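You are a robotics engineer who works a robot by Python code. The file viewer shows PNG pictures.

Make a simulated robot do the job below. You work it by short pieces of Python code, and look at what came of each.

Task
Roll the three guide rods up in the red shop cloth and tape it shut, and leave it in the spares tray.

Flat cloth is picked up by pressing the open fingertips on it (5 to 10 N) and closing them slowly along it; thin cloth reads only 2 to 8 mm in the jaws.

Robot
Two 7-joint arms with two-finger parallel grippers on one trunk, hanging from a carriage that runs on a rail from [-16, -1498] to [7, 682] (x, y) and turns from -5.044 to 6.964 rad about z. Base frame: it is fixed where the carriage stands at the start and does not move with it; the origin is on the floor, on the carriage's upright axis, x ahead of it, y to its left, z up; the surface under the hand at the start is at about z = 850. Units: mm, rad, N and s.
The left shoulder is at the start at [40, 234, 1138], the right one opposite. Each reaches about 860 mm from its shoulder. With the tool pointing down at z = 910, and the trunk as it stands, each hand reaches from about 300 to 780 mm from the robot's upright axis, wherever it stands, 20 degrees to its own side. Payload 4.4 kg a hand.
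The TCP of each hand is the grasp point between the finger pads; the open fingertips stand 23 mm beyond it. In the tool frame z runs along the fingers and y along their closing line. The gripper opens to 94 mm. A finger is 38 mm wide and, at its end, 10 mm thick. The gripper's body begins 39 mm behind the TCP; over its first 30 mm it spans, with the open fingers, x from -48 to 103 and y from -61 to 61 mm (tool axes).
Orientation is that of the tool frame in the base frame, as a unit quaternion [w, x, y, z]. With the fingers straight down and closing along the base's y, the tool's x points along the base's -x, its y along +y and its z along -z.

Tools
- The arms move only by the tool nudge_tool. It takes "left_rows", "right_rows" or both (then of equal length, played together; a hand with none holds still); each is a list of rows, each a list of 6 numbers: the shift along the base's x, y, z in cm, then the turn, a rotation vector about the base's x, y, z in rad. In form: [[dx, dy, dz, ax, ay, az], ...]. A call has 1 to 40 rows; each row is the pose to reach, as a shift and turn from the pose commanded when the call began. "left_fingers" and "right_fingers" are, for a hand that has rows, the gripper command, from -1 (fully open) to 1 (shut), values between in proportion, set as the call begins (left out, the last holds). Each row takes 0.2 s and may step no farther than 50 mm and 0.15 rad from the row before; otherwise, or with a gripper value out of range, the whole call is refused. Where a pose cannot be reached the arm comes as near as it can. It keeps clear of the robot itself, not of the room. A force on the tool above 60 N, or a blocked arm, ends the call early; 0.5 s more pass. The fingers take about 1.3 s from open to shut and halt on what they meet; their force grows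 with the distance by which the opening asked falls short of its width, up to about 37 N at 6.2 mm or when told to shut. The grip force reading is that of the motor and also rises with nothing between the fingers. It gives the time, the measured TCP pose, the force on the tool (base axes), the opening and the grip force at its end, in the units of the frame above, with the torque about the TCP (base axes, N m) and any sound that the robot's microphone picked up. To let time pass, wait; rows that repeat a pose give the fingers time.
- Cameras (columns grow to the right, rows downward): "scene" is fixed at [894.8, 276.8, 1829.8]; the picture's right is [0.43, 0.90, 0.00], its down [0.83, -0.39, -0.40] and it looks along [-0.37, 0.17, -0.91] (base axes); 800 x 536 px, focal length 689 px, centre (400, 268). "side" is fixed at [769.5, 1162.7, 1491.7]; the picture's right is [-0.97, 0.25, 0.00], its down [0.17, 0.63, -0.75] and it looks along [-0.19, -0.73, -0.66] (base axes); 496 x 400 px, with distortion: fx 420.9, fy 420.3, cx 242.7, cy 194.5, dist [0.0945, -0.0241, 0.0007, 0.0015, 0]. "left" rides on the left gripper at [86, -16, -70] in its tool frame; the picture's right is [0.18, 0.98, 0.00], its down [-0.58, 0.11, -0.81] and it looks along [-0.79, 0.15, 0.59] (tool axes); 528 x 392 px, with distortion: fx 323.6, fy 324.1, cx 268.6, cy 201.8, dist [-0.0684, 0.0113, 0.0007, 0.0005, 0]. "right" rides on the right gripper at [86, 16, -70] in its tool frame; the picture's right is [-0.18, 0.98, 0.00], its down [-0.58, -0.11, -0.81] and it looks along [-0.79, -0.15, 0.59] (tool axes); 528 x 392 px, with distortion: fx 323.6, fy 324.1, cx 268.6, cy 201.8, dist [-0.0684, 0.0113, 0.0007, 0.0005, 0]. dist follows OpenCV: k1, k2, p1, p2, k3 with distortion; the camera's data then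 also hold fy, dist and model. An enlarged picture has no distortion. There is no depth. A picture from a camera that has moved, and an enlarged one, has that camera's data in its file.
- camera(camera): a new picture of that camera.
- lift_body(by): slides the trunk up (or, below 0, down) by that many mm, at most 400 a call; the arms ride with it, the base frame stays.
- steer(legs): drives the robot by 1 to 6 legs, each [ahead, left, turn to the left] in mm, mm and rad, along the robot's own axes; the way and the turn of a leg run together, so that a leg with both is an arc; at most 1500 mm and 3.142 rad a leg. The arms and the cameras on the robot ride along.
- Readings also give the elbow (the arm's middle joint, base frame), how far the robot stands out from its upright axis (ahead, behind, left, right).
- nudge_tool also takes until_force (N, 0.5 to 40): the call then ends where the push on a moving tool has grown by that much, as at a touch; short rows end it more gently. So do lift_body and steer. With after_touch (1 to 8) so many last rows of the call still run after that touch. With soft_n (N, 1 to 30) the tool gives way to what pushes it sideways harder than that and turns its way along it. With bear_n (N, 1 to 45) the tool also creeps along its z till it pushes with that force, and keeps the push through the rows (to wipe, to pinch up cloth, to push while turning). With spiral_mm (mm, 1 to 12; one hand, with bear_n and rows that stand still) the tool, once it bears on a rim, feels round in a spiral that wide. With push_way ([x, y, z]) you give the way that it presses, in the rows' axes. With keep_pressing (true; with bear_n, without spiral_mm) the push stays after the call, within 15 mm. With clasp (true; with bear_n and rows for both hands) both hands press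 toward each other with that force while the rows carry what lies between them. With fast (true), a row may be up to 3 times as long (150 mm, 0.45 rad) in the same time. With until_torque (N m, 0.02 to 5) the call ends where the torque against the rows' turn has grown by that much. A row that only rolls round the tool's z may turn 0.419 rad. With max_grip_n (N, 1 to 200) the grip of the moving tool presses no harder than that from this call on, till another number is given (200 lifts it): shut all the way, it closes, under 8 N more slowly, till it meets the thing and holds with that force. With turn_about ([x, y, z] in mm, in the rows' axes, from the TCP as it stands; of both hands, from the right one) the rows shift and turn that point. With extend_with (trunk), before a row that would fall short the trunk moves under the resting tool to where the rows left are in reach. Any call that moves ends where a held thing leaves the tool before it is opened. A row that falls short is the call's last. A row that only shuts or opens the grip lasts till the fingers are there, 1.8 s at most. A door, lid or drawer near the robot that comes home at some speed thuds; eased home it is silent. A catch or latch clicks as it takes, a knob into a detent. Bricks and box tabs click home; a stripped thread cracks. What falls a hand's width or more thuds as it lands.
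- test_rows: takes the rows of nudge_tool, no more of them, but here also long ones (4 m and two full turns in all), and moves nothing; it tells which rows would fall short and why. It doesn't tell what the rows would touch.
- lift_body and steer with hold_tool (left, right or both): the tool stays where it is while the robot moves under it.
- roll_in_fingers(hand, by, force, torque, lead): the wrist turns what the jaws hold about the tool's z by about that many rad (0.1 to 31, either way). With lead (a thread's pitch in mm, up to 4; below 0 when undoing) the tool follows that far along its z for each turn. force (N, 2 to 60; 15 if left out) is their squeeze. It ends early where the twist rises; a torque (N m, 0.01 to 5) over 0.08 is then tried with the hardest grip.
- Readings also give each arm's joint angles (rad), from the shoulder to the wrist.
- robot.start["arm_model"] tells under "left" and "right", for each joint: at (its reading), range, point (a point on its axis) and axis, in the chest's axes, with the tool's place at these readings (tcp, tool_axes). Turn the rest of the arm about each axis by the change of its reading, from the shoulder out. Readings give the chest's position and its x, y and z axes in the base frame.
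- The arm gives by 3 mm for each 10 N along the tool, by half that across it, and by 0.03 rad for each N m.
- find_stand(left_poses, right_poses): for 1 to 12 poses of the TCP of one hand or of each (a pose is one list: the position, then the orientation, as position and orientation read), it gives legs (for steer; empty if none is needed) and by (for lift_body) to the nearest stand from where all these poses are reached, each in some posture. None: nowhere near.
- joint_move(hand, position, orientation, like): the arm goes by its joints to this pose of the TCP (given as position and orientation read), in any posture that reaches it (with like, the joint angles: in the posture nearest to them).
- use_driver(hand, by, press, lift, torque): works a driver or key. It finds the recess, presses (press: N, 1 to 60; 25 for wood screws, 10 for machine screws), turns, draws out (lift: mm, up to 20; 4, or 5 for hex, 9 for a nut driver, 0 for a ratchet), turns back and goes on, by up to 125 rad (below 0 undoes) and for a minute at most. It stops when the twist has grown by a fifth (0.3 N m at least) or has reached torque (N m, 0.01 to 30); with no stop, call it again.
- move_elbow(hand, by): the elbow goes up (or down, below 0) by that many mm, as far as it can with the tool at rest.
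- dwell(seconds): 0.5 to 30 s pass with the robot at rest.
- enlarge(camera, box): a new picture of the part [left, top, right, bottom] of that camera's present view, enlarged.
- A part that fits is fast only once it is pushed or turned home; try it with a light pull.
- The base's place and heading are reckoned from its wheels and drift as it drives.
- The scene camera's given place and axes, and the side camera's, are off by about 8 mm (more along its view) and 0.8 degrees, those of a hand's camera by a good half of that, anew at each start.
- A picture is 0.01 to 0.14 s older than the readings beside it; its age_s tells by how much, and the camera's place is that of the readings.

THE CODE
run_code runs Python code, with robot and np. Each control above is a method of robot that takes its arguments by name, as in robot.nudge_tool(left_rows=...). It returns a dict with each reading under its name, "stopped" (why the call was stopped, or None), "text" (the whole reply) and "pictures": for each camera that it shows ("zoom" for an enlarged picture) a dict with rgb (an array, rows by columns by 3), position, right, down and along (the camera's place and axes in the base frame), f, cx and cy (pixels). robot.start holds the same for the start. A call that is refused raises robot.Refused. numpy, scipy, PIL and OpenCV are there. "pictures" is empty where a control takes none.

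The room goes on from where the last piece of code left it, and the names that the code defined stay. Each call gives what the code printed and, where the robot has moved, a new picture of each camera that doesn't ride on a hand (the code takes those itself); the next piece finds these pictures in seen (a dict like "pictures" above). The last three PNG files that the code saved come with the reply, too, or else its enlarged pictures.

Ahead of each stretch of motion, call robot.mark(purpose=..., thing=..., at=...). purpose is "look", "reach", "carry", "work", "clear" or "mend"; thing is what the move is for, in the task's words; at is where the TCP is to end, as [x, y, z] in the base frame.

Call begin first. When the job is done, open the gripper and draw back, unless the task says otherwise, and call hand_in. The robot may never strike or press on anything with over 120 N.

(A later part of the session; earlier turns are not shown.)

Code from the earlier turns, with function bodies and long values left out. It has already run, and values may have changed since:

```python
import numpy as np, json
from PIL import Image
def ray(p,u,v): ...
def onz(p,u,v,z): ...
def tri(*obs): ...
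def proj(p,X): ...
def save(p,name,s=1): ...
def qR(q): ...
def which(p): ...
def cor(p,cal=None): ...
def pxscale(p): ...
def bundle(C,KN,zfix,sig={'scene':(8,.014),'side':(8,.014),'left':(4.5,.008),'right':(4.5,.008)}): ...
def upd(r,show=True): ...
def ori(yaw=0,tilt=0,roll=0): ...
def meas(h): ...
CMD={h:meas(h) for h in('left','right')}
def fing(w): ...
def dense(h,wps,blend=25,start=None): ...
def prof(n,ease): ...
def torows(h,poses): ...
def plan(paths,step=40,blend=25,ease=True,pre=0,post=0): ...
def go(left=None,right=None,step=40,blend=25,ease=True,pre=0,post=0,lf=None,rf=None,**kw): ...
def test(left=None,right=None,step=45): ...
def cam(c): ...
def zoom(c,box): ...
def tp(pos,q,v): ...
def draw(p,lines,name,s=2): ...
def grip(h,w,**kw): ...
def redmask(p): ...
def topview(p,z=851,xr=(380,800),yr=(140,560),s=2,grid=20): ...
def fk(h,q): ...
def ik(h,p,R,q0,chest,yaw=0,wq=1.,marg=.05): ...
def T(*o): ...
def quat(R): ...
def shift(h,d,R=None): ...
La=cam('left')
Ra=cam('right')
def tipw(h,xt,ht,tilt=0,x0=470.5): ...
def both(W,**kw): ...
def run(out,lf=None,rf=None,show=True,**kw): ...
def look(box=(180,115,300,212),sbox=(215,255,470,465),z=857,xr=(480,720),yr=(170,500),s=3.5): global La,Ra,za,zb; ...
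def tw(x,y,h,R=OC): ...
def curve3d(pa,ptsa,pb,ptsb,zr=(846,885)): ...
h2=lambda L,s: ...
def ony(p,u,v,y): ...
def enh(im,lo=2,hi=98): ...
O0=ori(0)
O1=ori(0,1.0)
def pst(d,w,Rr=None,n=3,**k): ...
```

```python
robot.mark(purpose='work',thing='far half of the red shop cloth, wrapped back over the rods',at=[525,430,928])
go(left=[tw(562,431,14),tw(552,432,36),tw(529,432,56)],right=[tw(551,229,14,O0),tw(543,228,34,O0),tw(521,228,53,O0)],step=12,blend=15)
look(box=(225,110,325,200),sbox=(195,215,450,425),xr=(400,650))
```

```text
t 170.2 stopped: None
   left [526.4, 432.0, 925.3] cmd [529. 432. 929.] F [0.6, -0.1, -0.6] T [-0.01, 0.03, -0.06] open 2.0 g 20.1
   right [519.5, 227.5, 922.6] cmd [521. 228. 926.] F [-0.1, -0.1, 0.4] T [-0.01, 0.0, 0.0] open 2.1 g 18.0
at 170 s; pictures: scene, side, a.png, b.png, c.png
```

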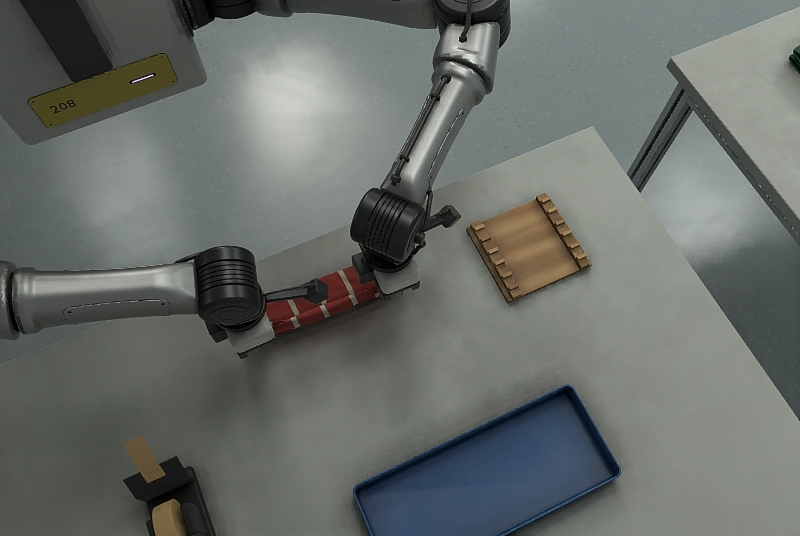

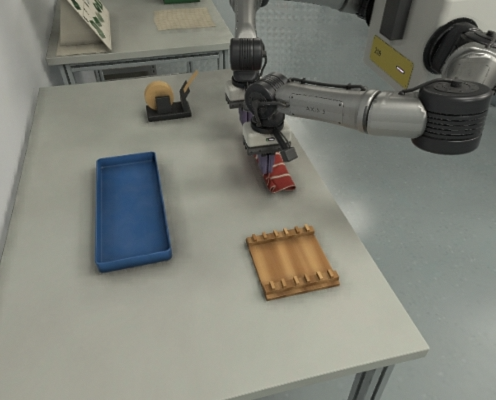

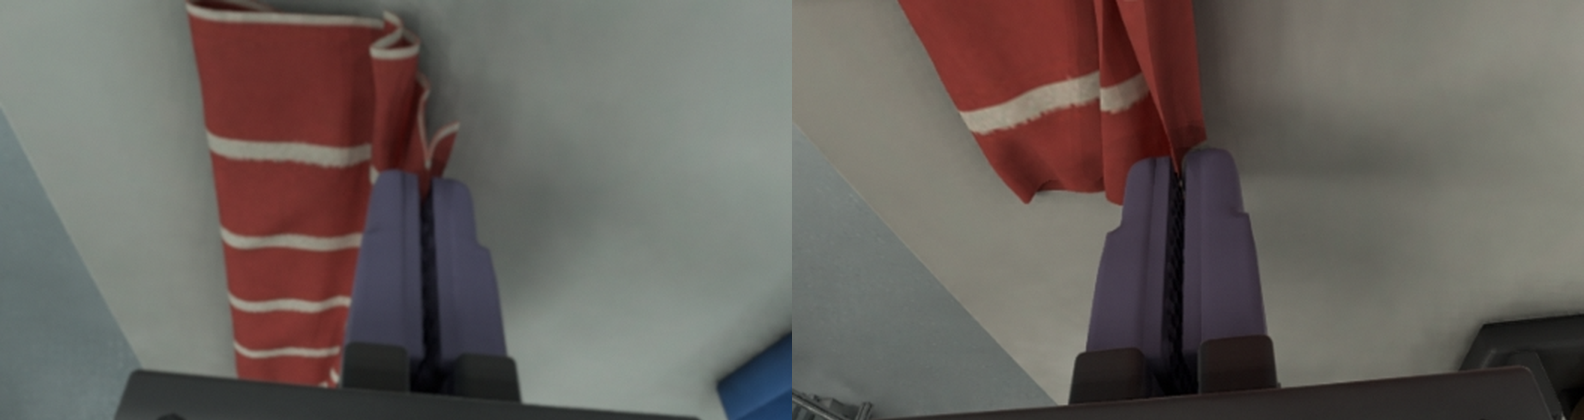

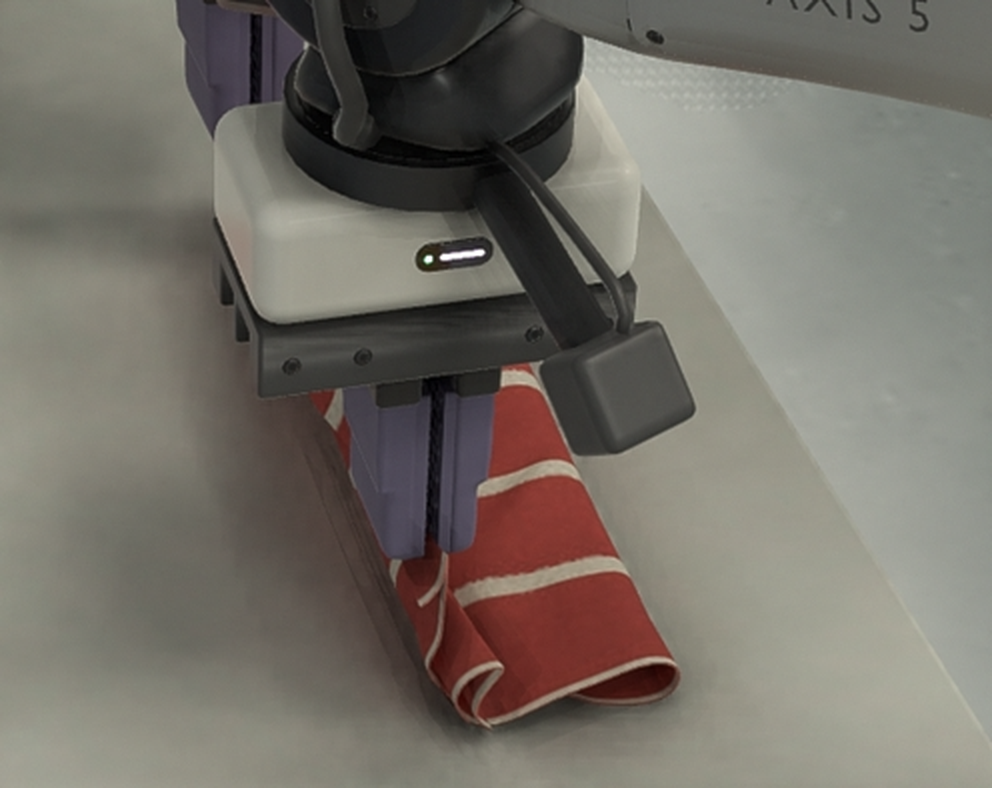

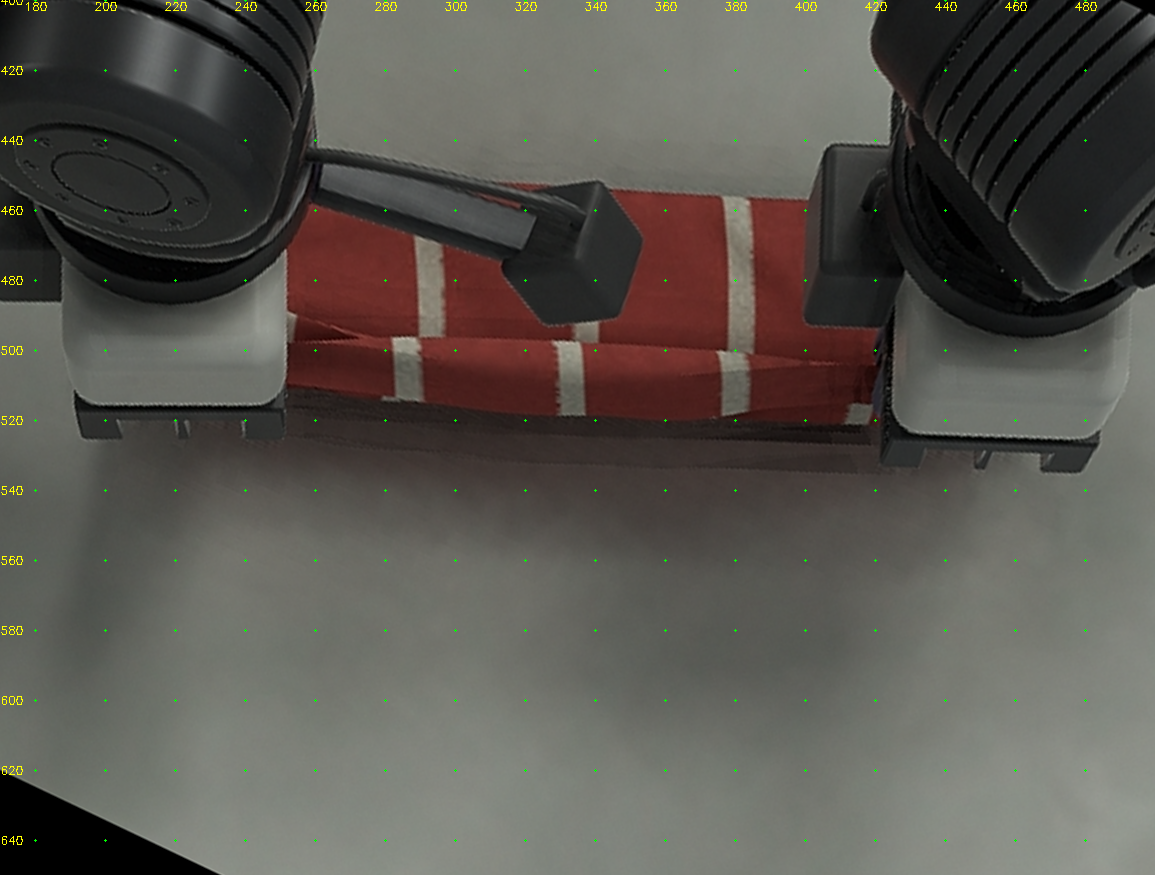

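```python
for h in ('left','right'): CMD[h]=(meas(h)[0],CMD[h][1])
go(left=[tw(520,432,76)],right=[tw(513,228,72,O0)],step=5)
look(box=(225,110,325,200),sbox=(195,215,450,425),xr=(400,650))
```

```text
t 172.0 stopped: None
   left [520.9, 432.0, 949.3] cmd [520. 432. 949.] F [0.1, -0.1, 0.7] T [0.01, -0.03, -0.01] open 2.0 g 20.2
   right [512.0, 227.7, 944.6] cmd [513. 228. 945.] F [0.6, 0.0, -0.1] T [-0.01, 0.01, 0.01] open 2.1 g 17.8
at 172 s; pictures: scene, side, a.png, b.png, c.png
```

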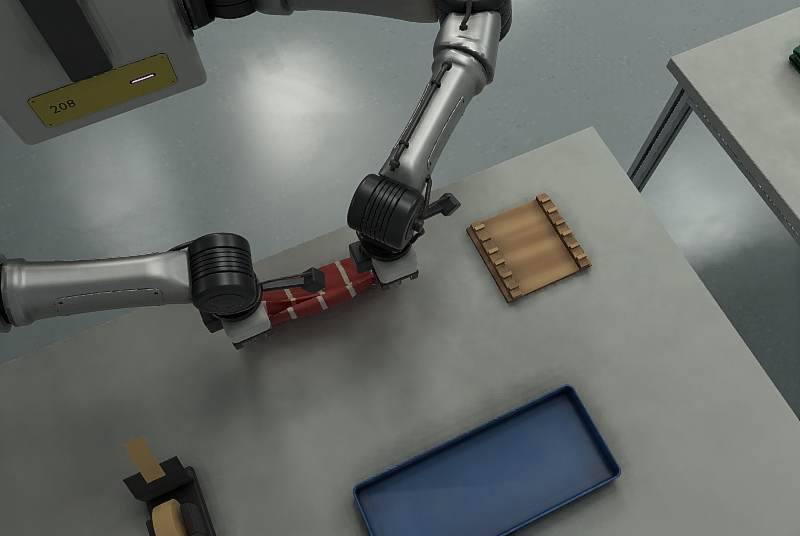

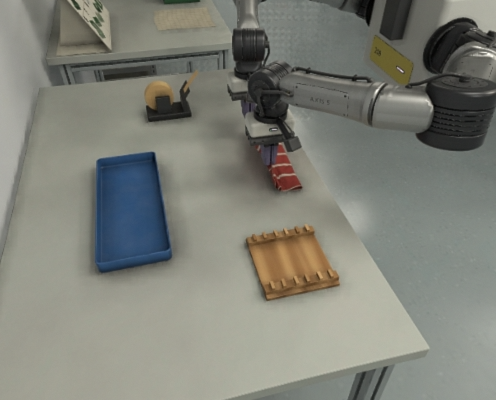

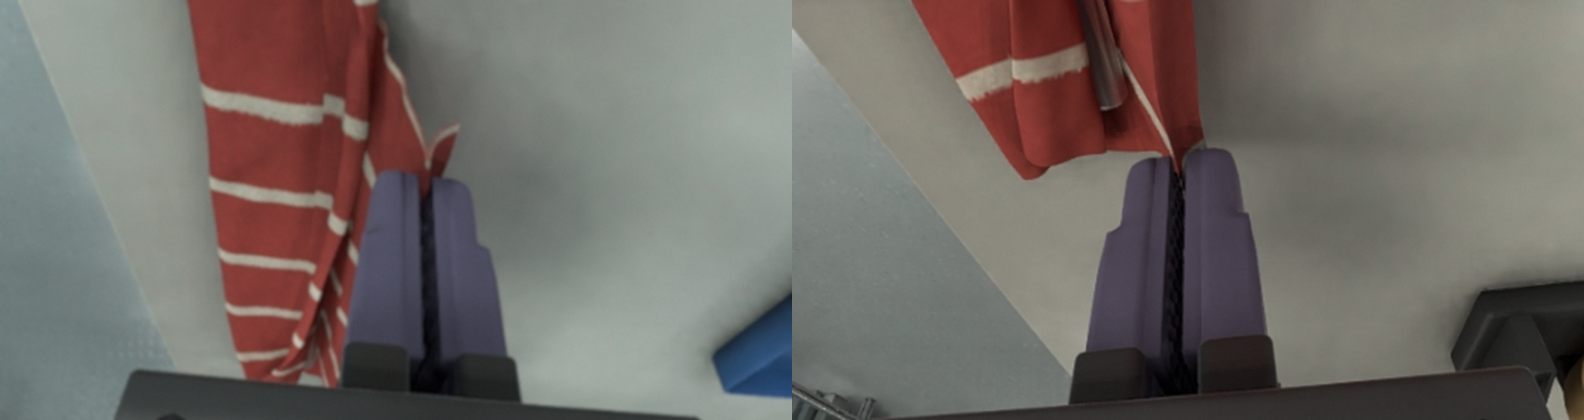

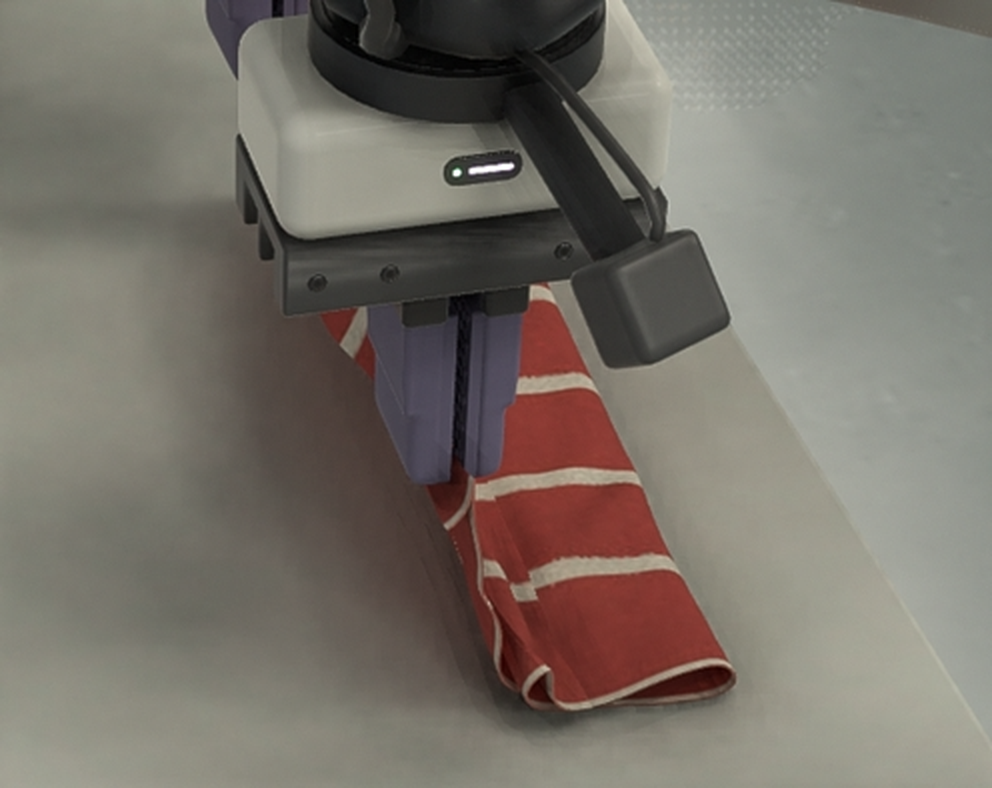

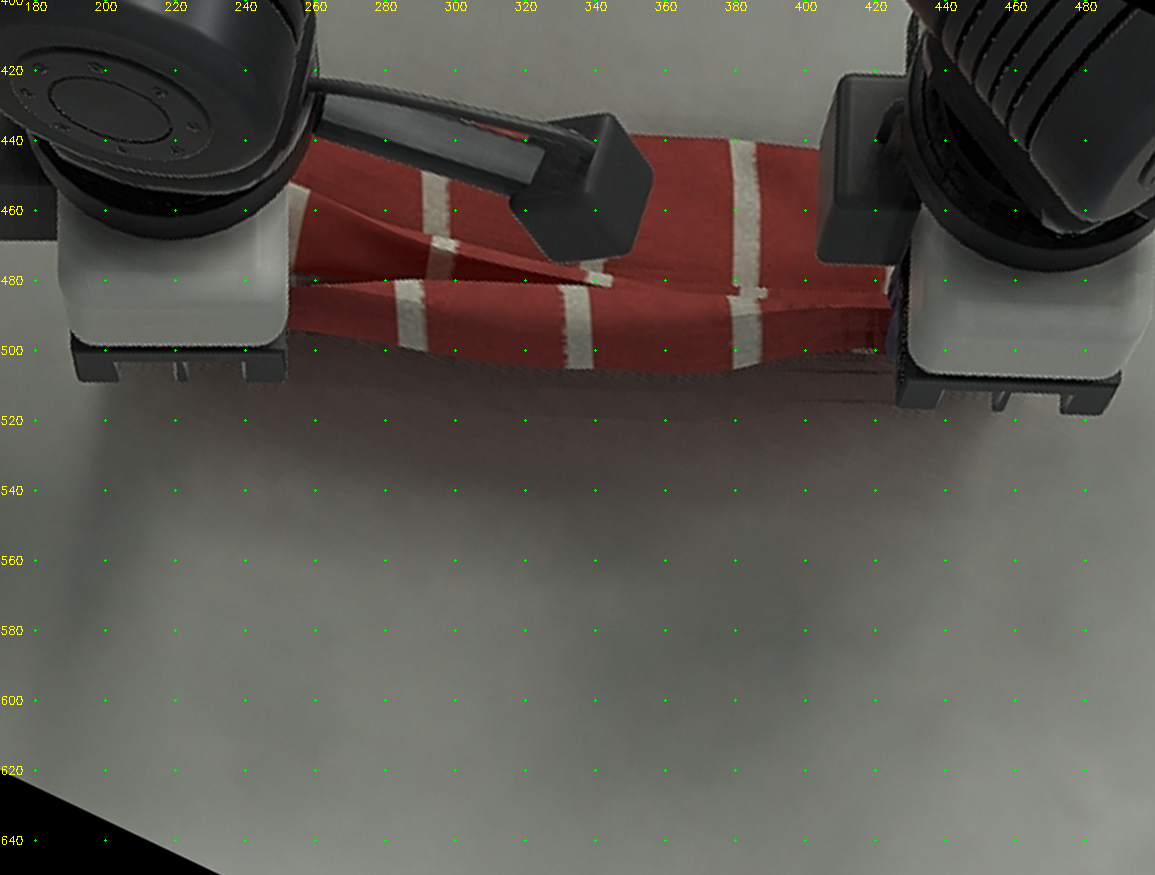

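```python
zr=zoom('right',(60,0,320,150));zl=zoom('left',(110,0,370,280));zs=zoom('scene',(255,245,385,335))
save(zr,'a.png',2);save(zl,'b.png',2);save(zs,'c.png',1.5)
```

```text
at 174 s; pictures: a.png, b.png, c.png
```

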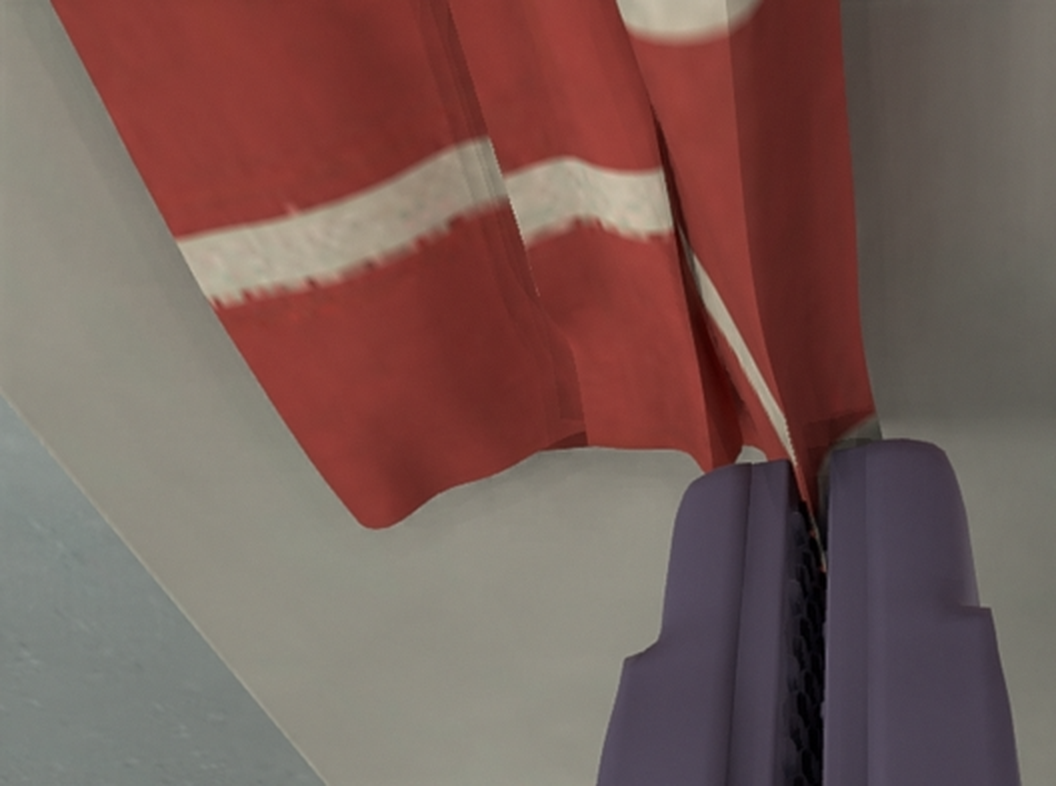

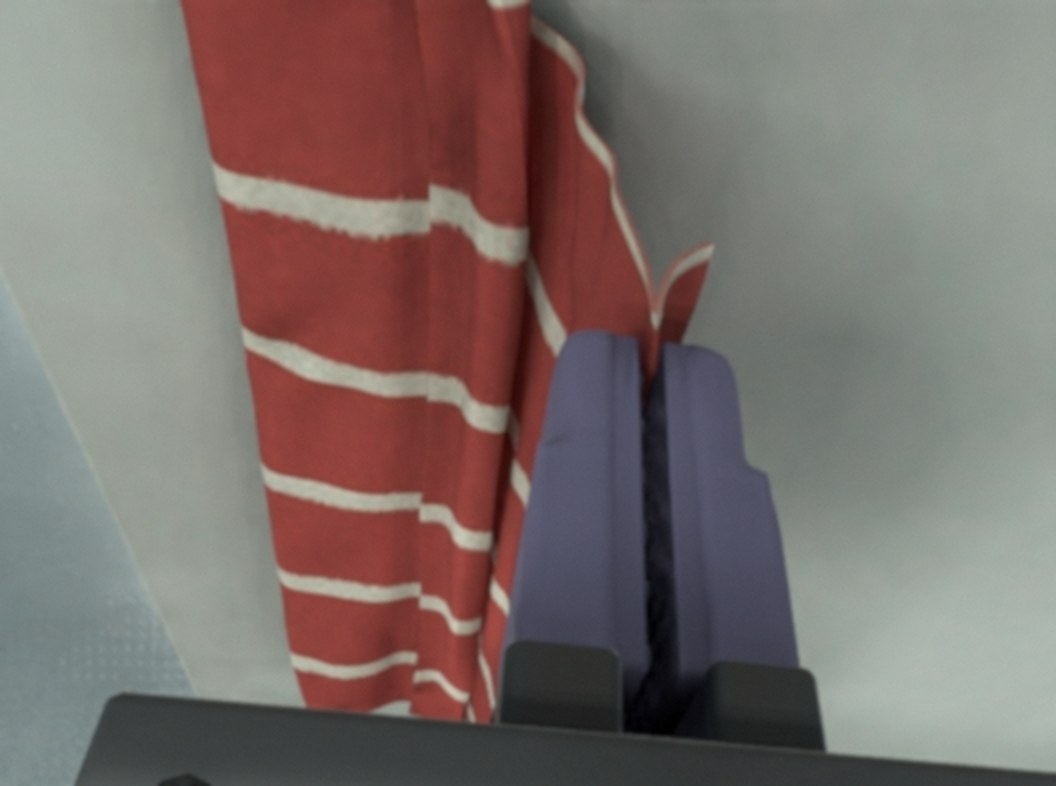

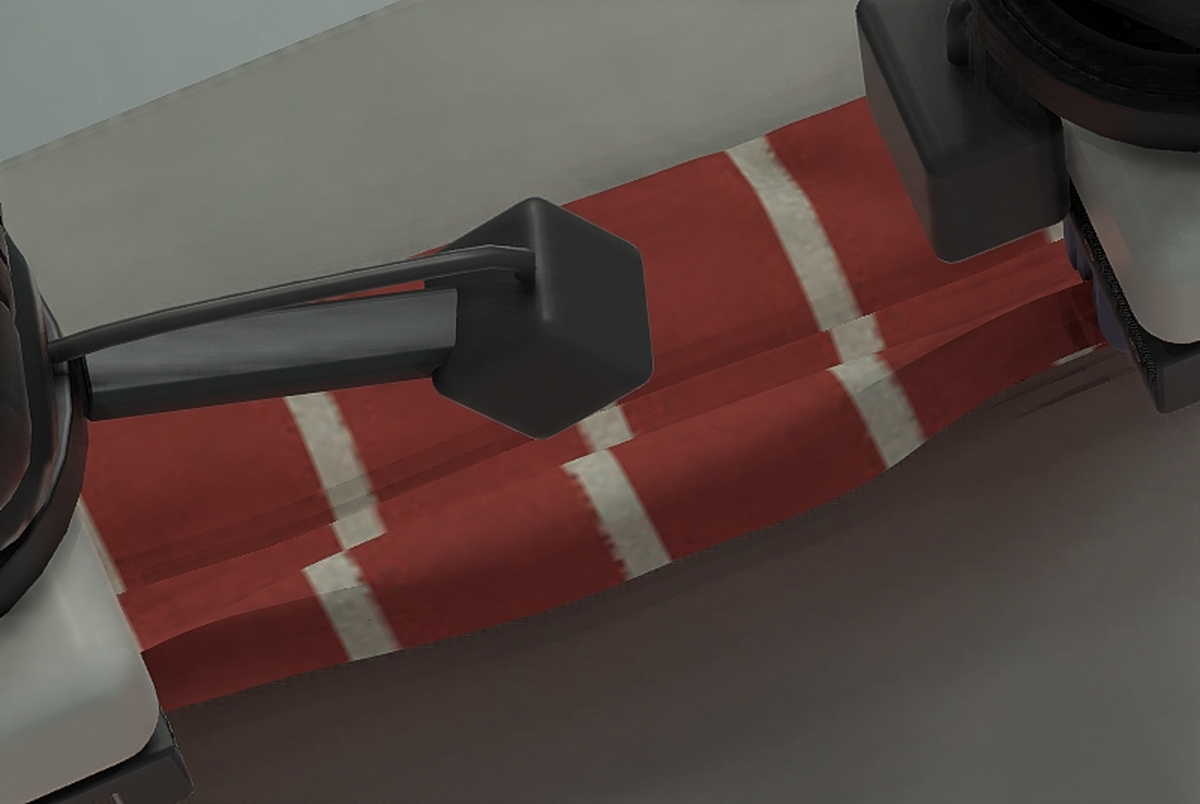

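```python
look(box=(225,110,325,200),sbox=(195,215,450,425),xr=(400,650))
a=topview(La,z=860,xr=(410,540),yr=(370,480),s=5,grid=10);b=topview(Ra,z=860,xr=(410,540),yr=(190,300),s=5,grid=10)
Image.fromarray(np.hstack([b,a])).save('a.png')
```

```text
at 174 s; pictures: b.png, c.png, a.png
```

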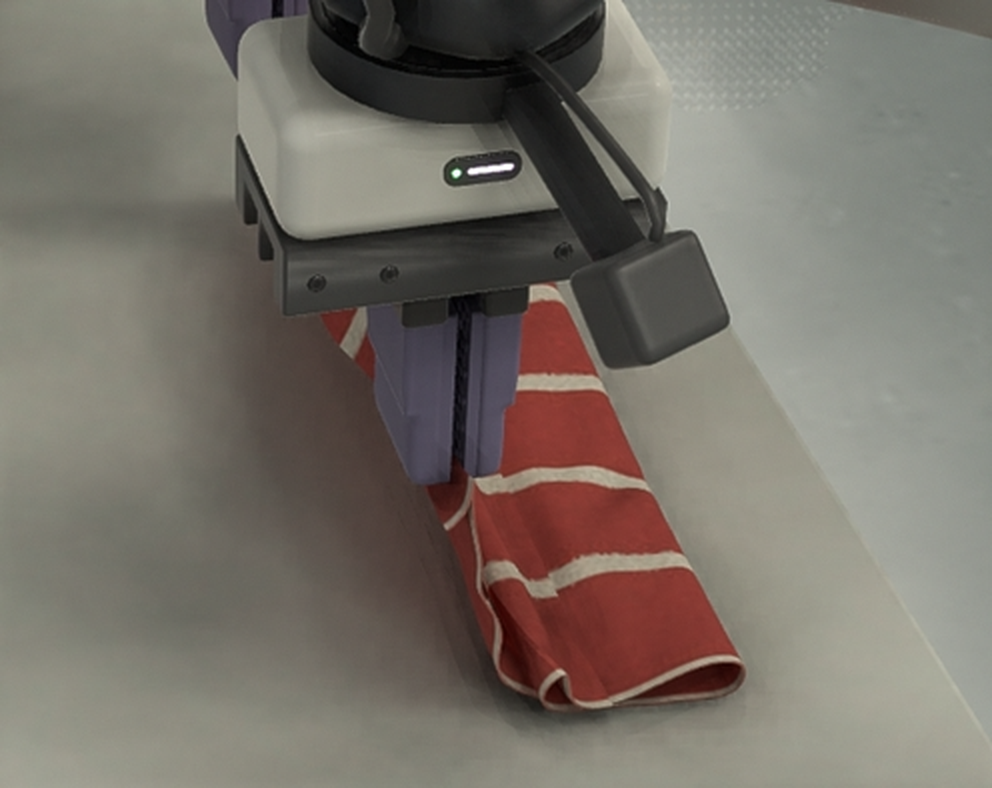

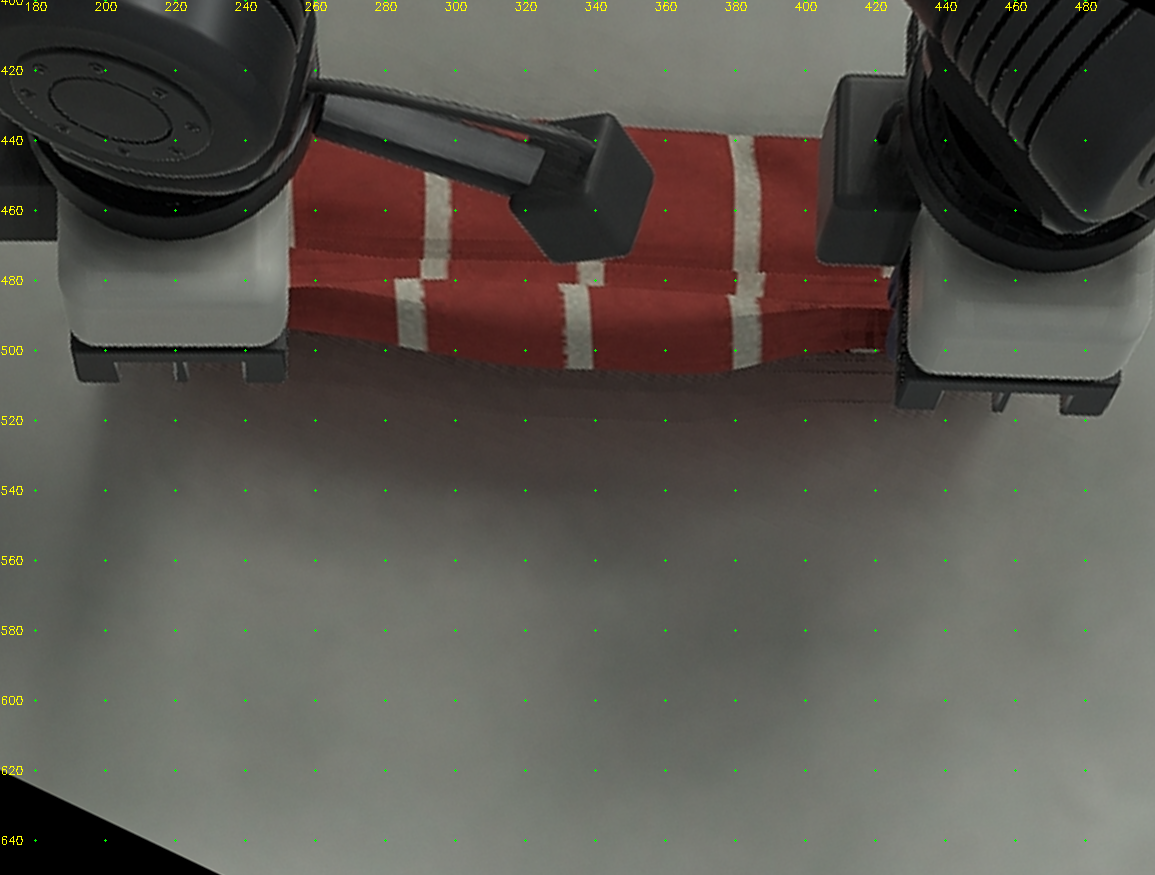

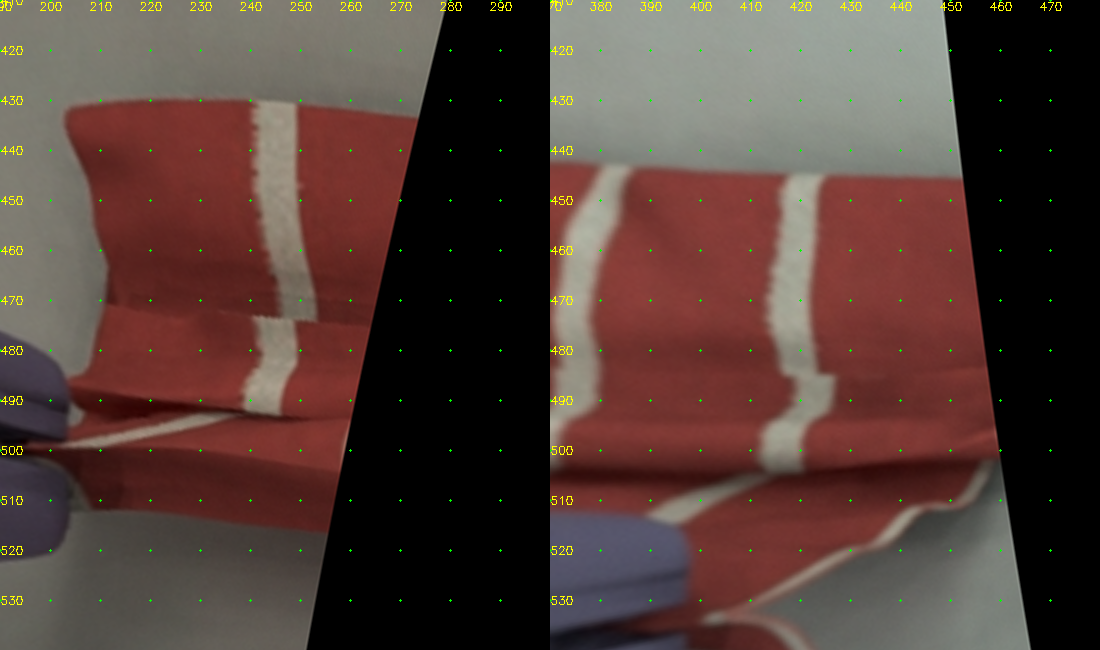

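```python
def invol(C,L,phi,r=10):
    f=np.radians(phi);fr=L-r*f
    return C+r*np.sin(f)+fr*np.cos(f), 8-r*np.cos(f)+fr*np.sin(f)
PL=[];PR=[]
for phi,dl,t in ((85,-3,-3),(105,-4,-8),(125,-5,-14),(145,-5,-20),(168,-5,-25)):
    x,h=invol(480,89+dl,phi);PL.append(tw(x,432,h,ori(-3,t)))
    x,h=invol(467,87+dl,phi);PR.append(tw(x,228,h,ori(-3,t)))
print([p[0].round() for p in PL],[p[0].round() for p in PR])
test(left=PL,right=PR)
go(left=PL,right=PR,step=14,blend=10)
look(box=(245,110,345,200),sbox=(195,215,450,425),xr=(370,620))
```

```text
[array([495., 432., 951.]), array([469., 432., 948.]), array([447., 432., 937.]), array([430., 432., 921.]), array([419., 433., 900.])] [array([482., 228., 949.]), array([457., 228., 946.]), array([435., 228., 935.]), array([418., 228., 920.]), array([408., 229., 900.])]
every row is in reach
t 176.8 stopped: None
   left [419.3, 432.1, 898.4] cmd [418.9 432.5 900. ] F [0.1, -0.5, 0.6] T [0.0, -0.01, -0.02] open 2.0 g 20.1
   right [407.9, 229.2, 900.0] cmd [407.8 228.5 899.6] F [0.3, 0.9, 0.3] T [0.04, -0.04, 0.02] open 2.1 g 17.8
at 177 s; pictures: scene, side, a.png, b.png, c.png
```

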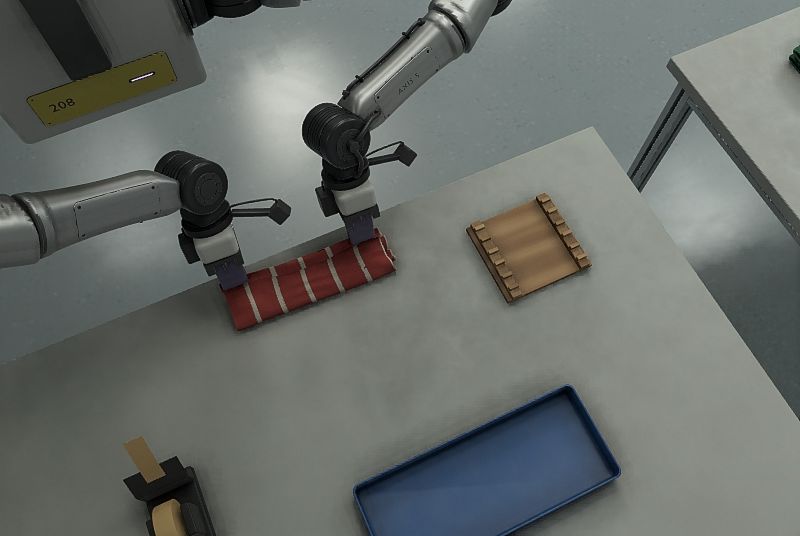

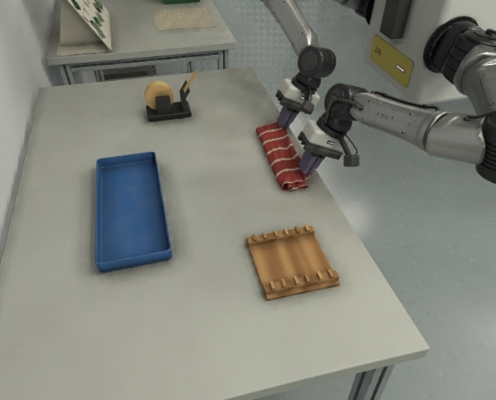

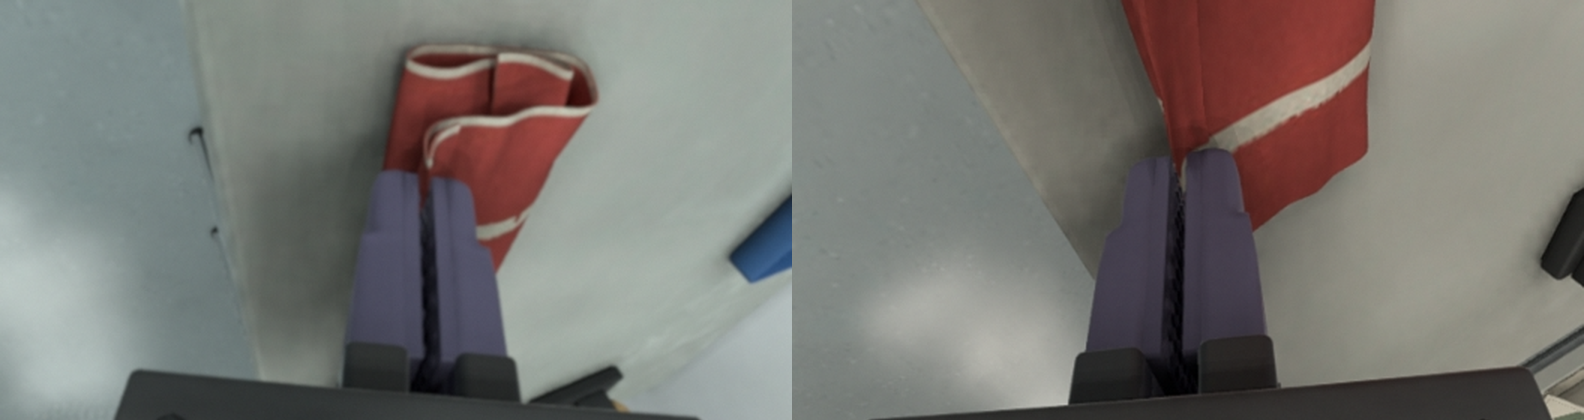

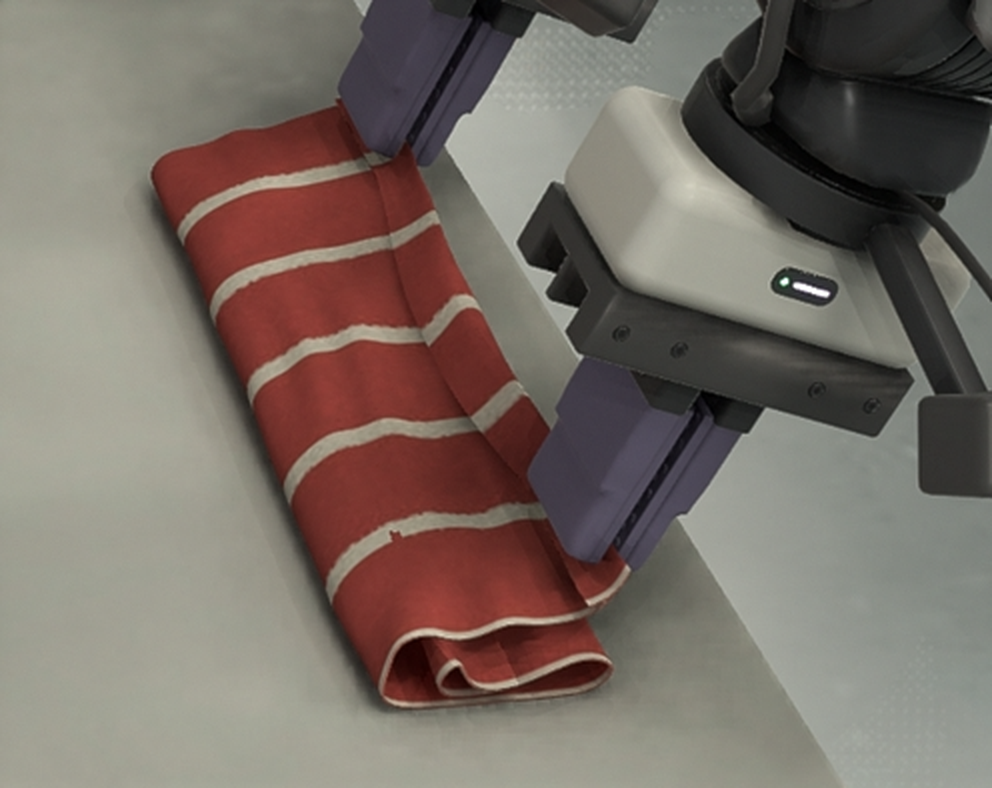

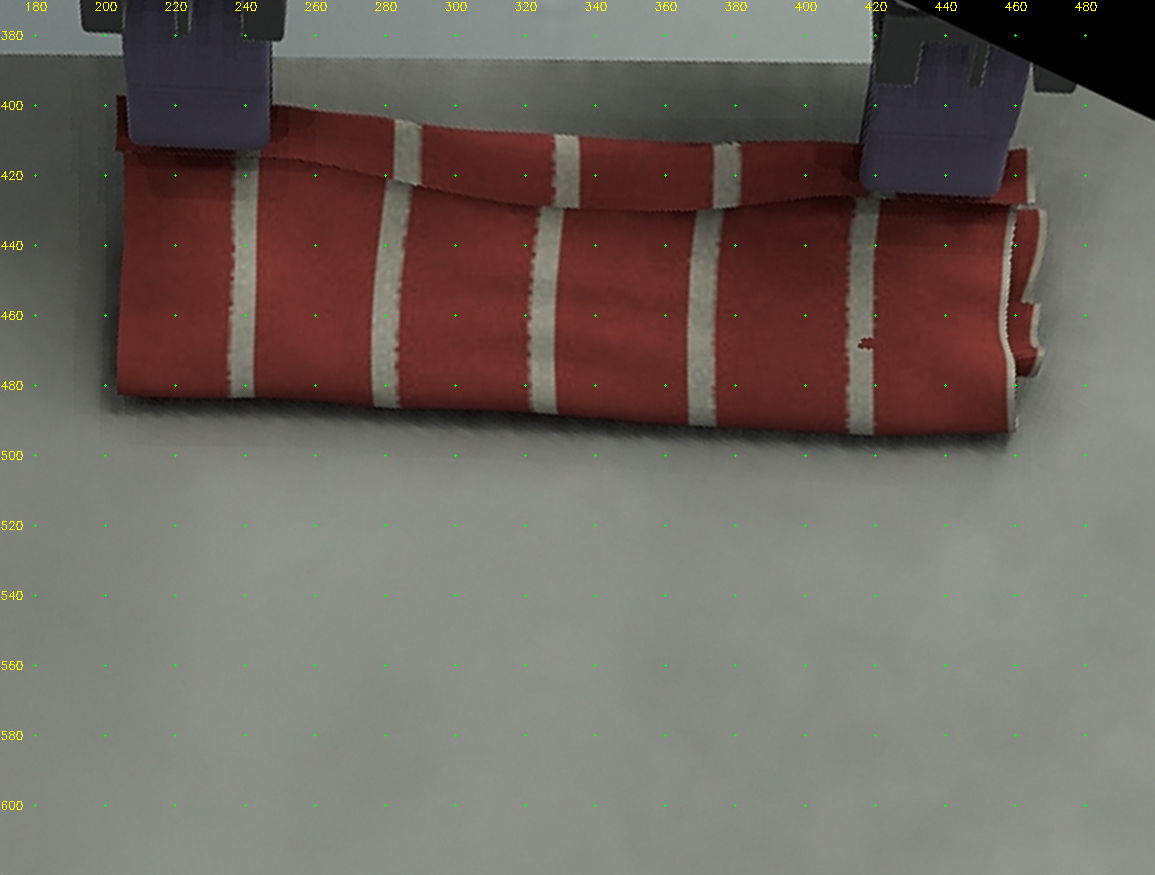

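```python
zl=zoom('left',(245,15,415,130));zs=zoom('side',(275,165,315,197));zt=zoom('scene',(225,228,405,348))
save(zl,'a.png',2);save(zs,'b.png',2)
tv=topview(zt,z=868,xr=(400,510),yr=(195,475),s=4.5,grid=10);Image.fromarray(np.vstack([tv,np.dstack([enh(tv)]*3)])).save('c.png')
```

```text
at 179 s; pictures: a.png, b.png, c.png
```

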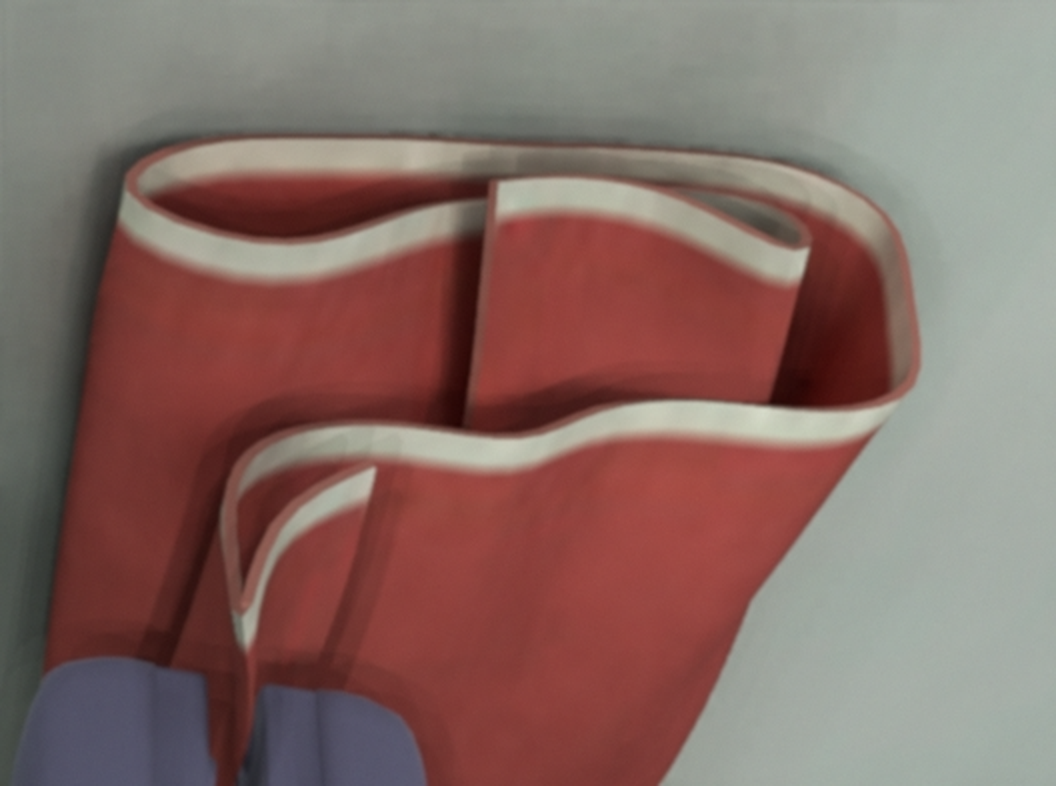

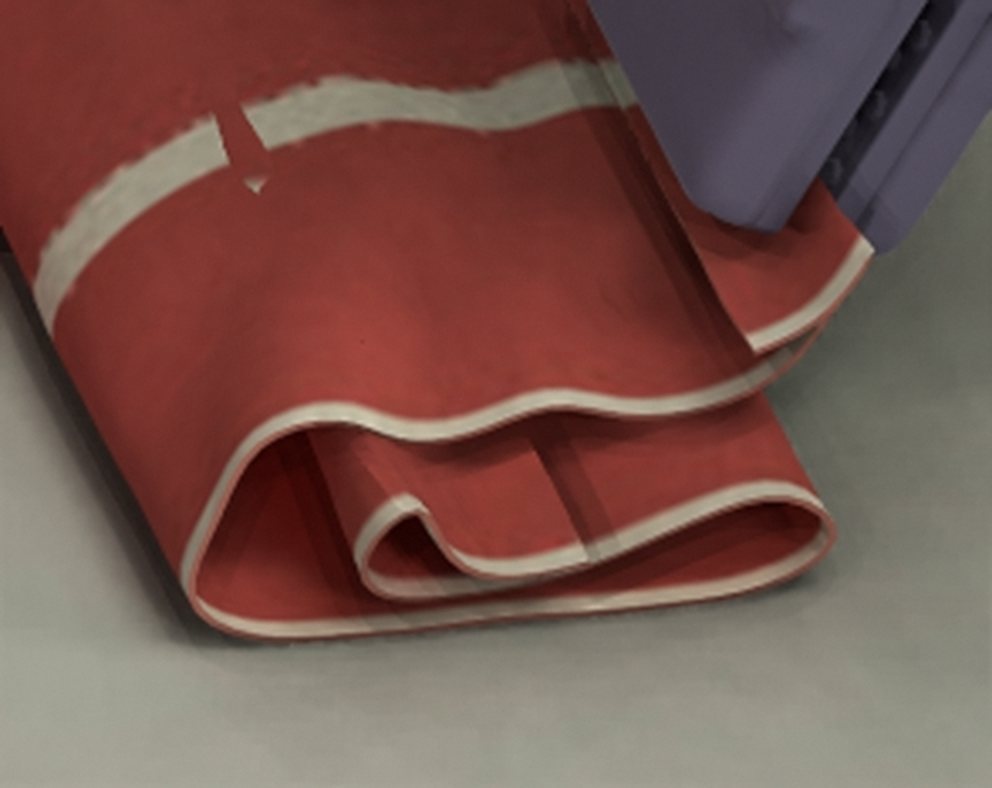

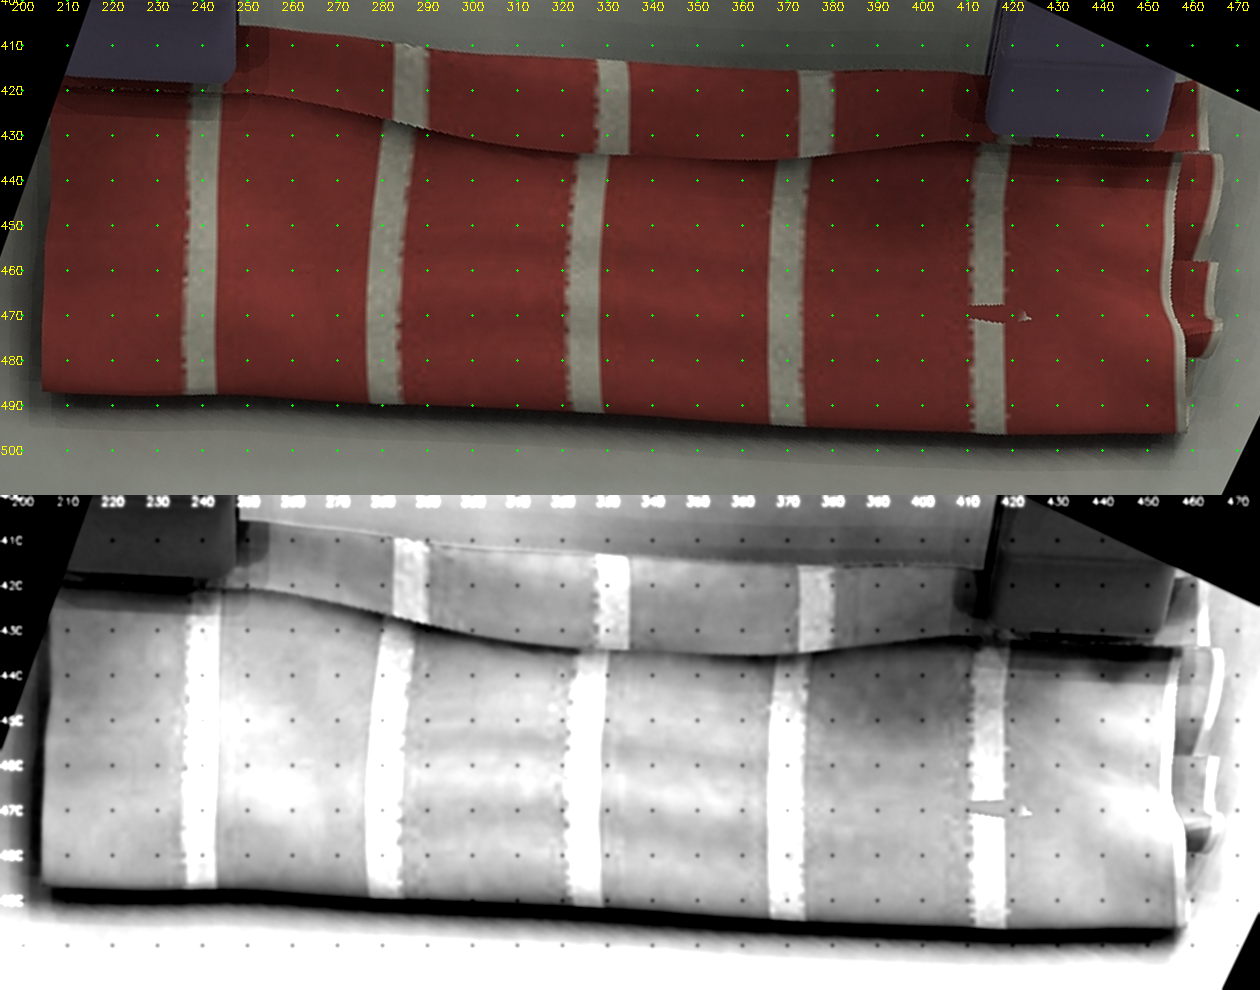

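```python
zs2=zoom('side',(252,118,332,196));save(zs2,'a.png',2.5)
zr=zoom('right',(190,0,420,170));save(zr,'b.png',2)
```

```text
at 179 s; pictures: a.png, b.png
```

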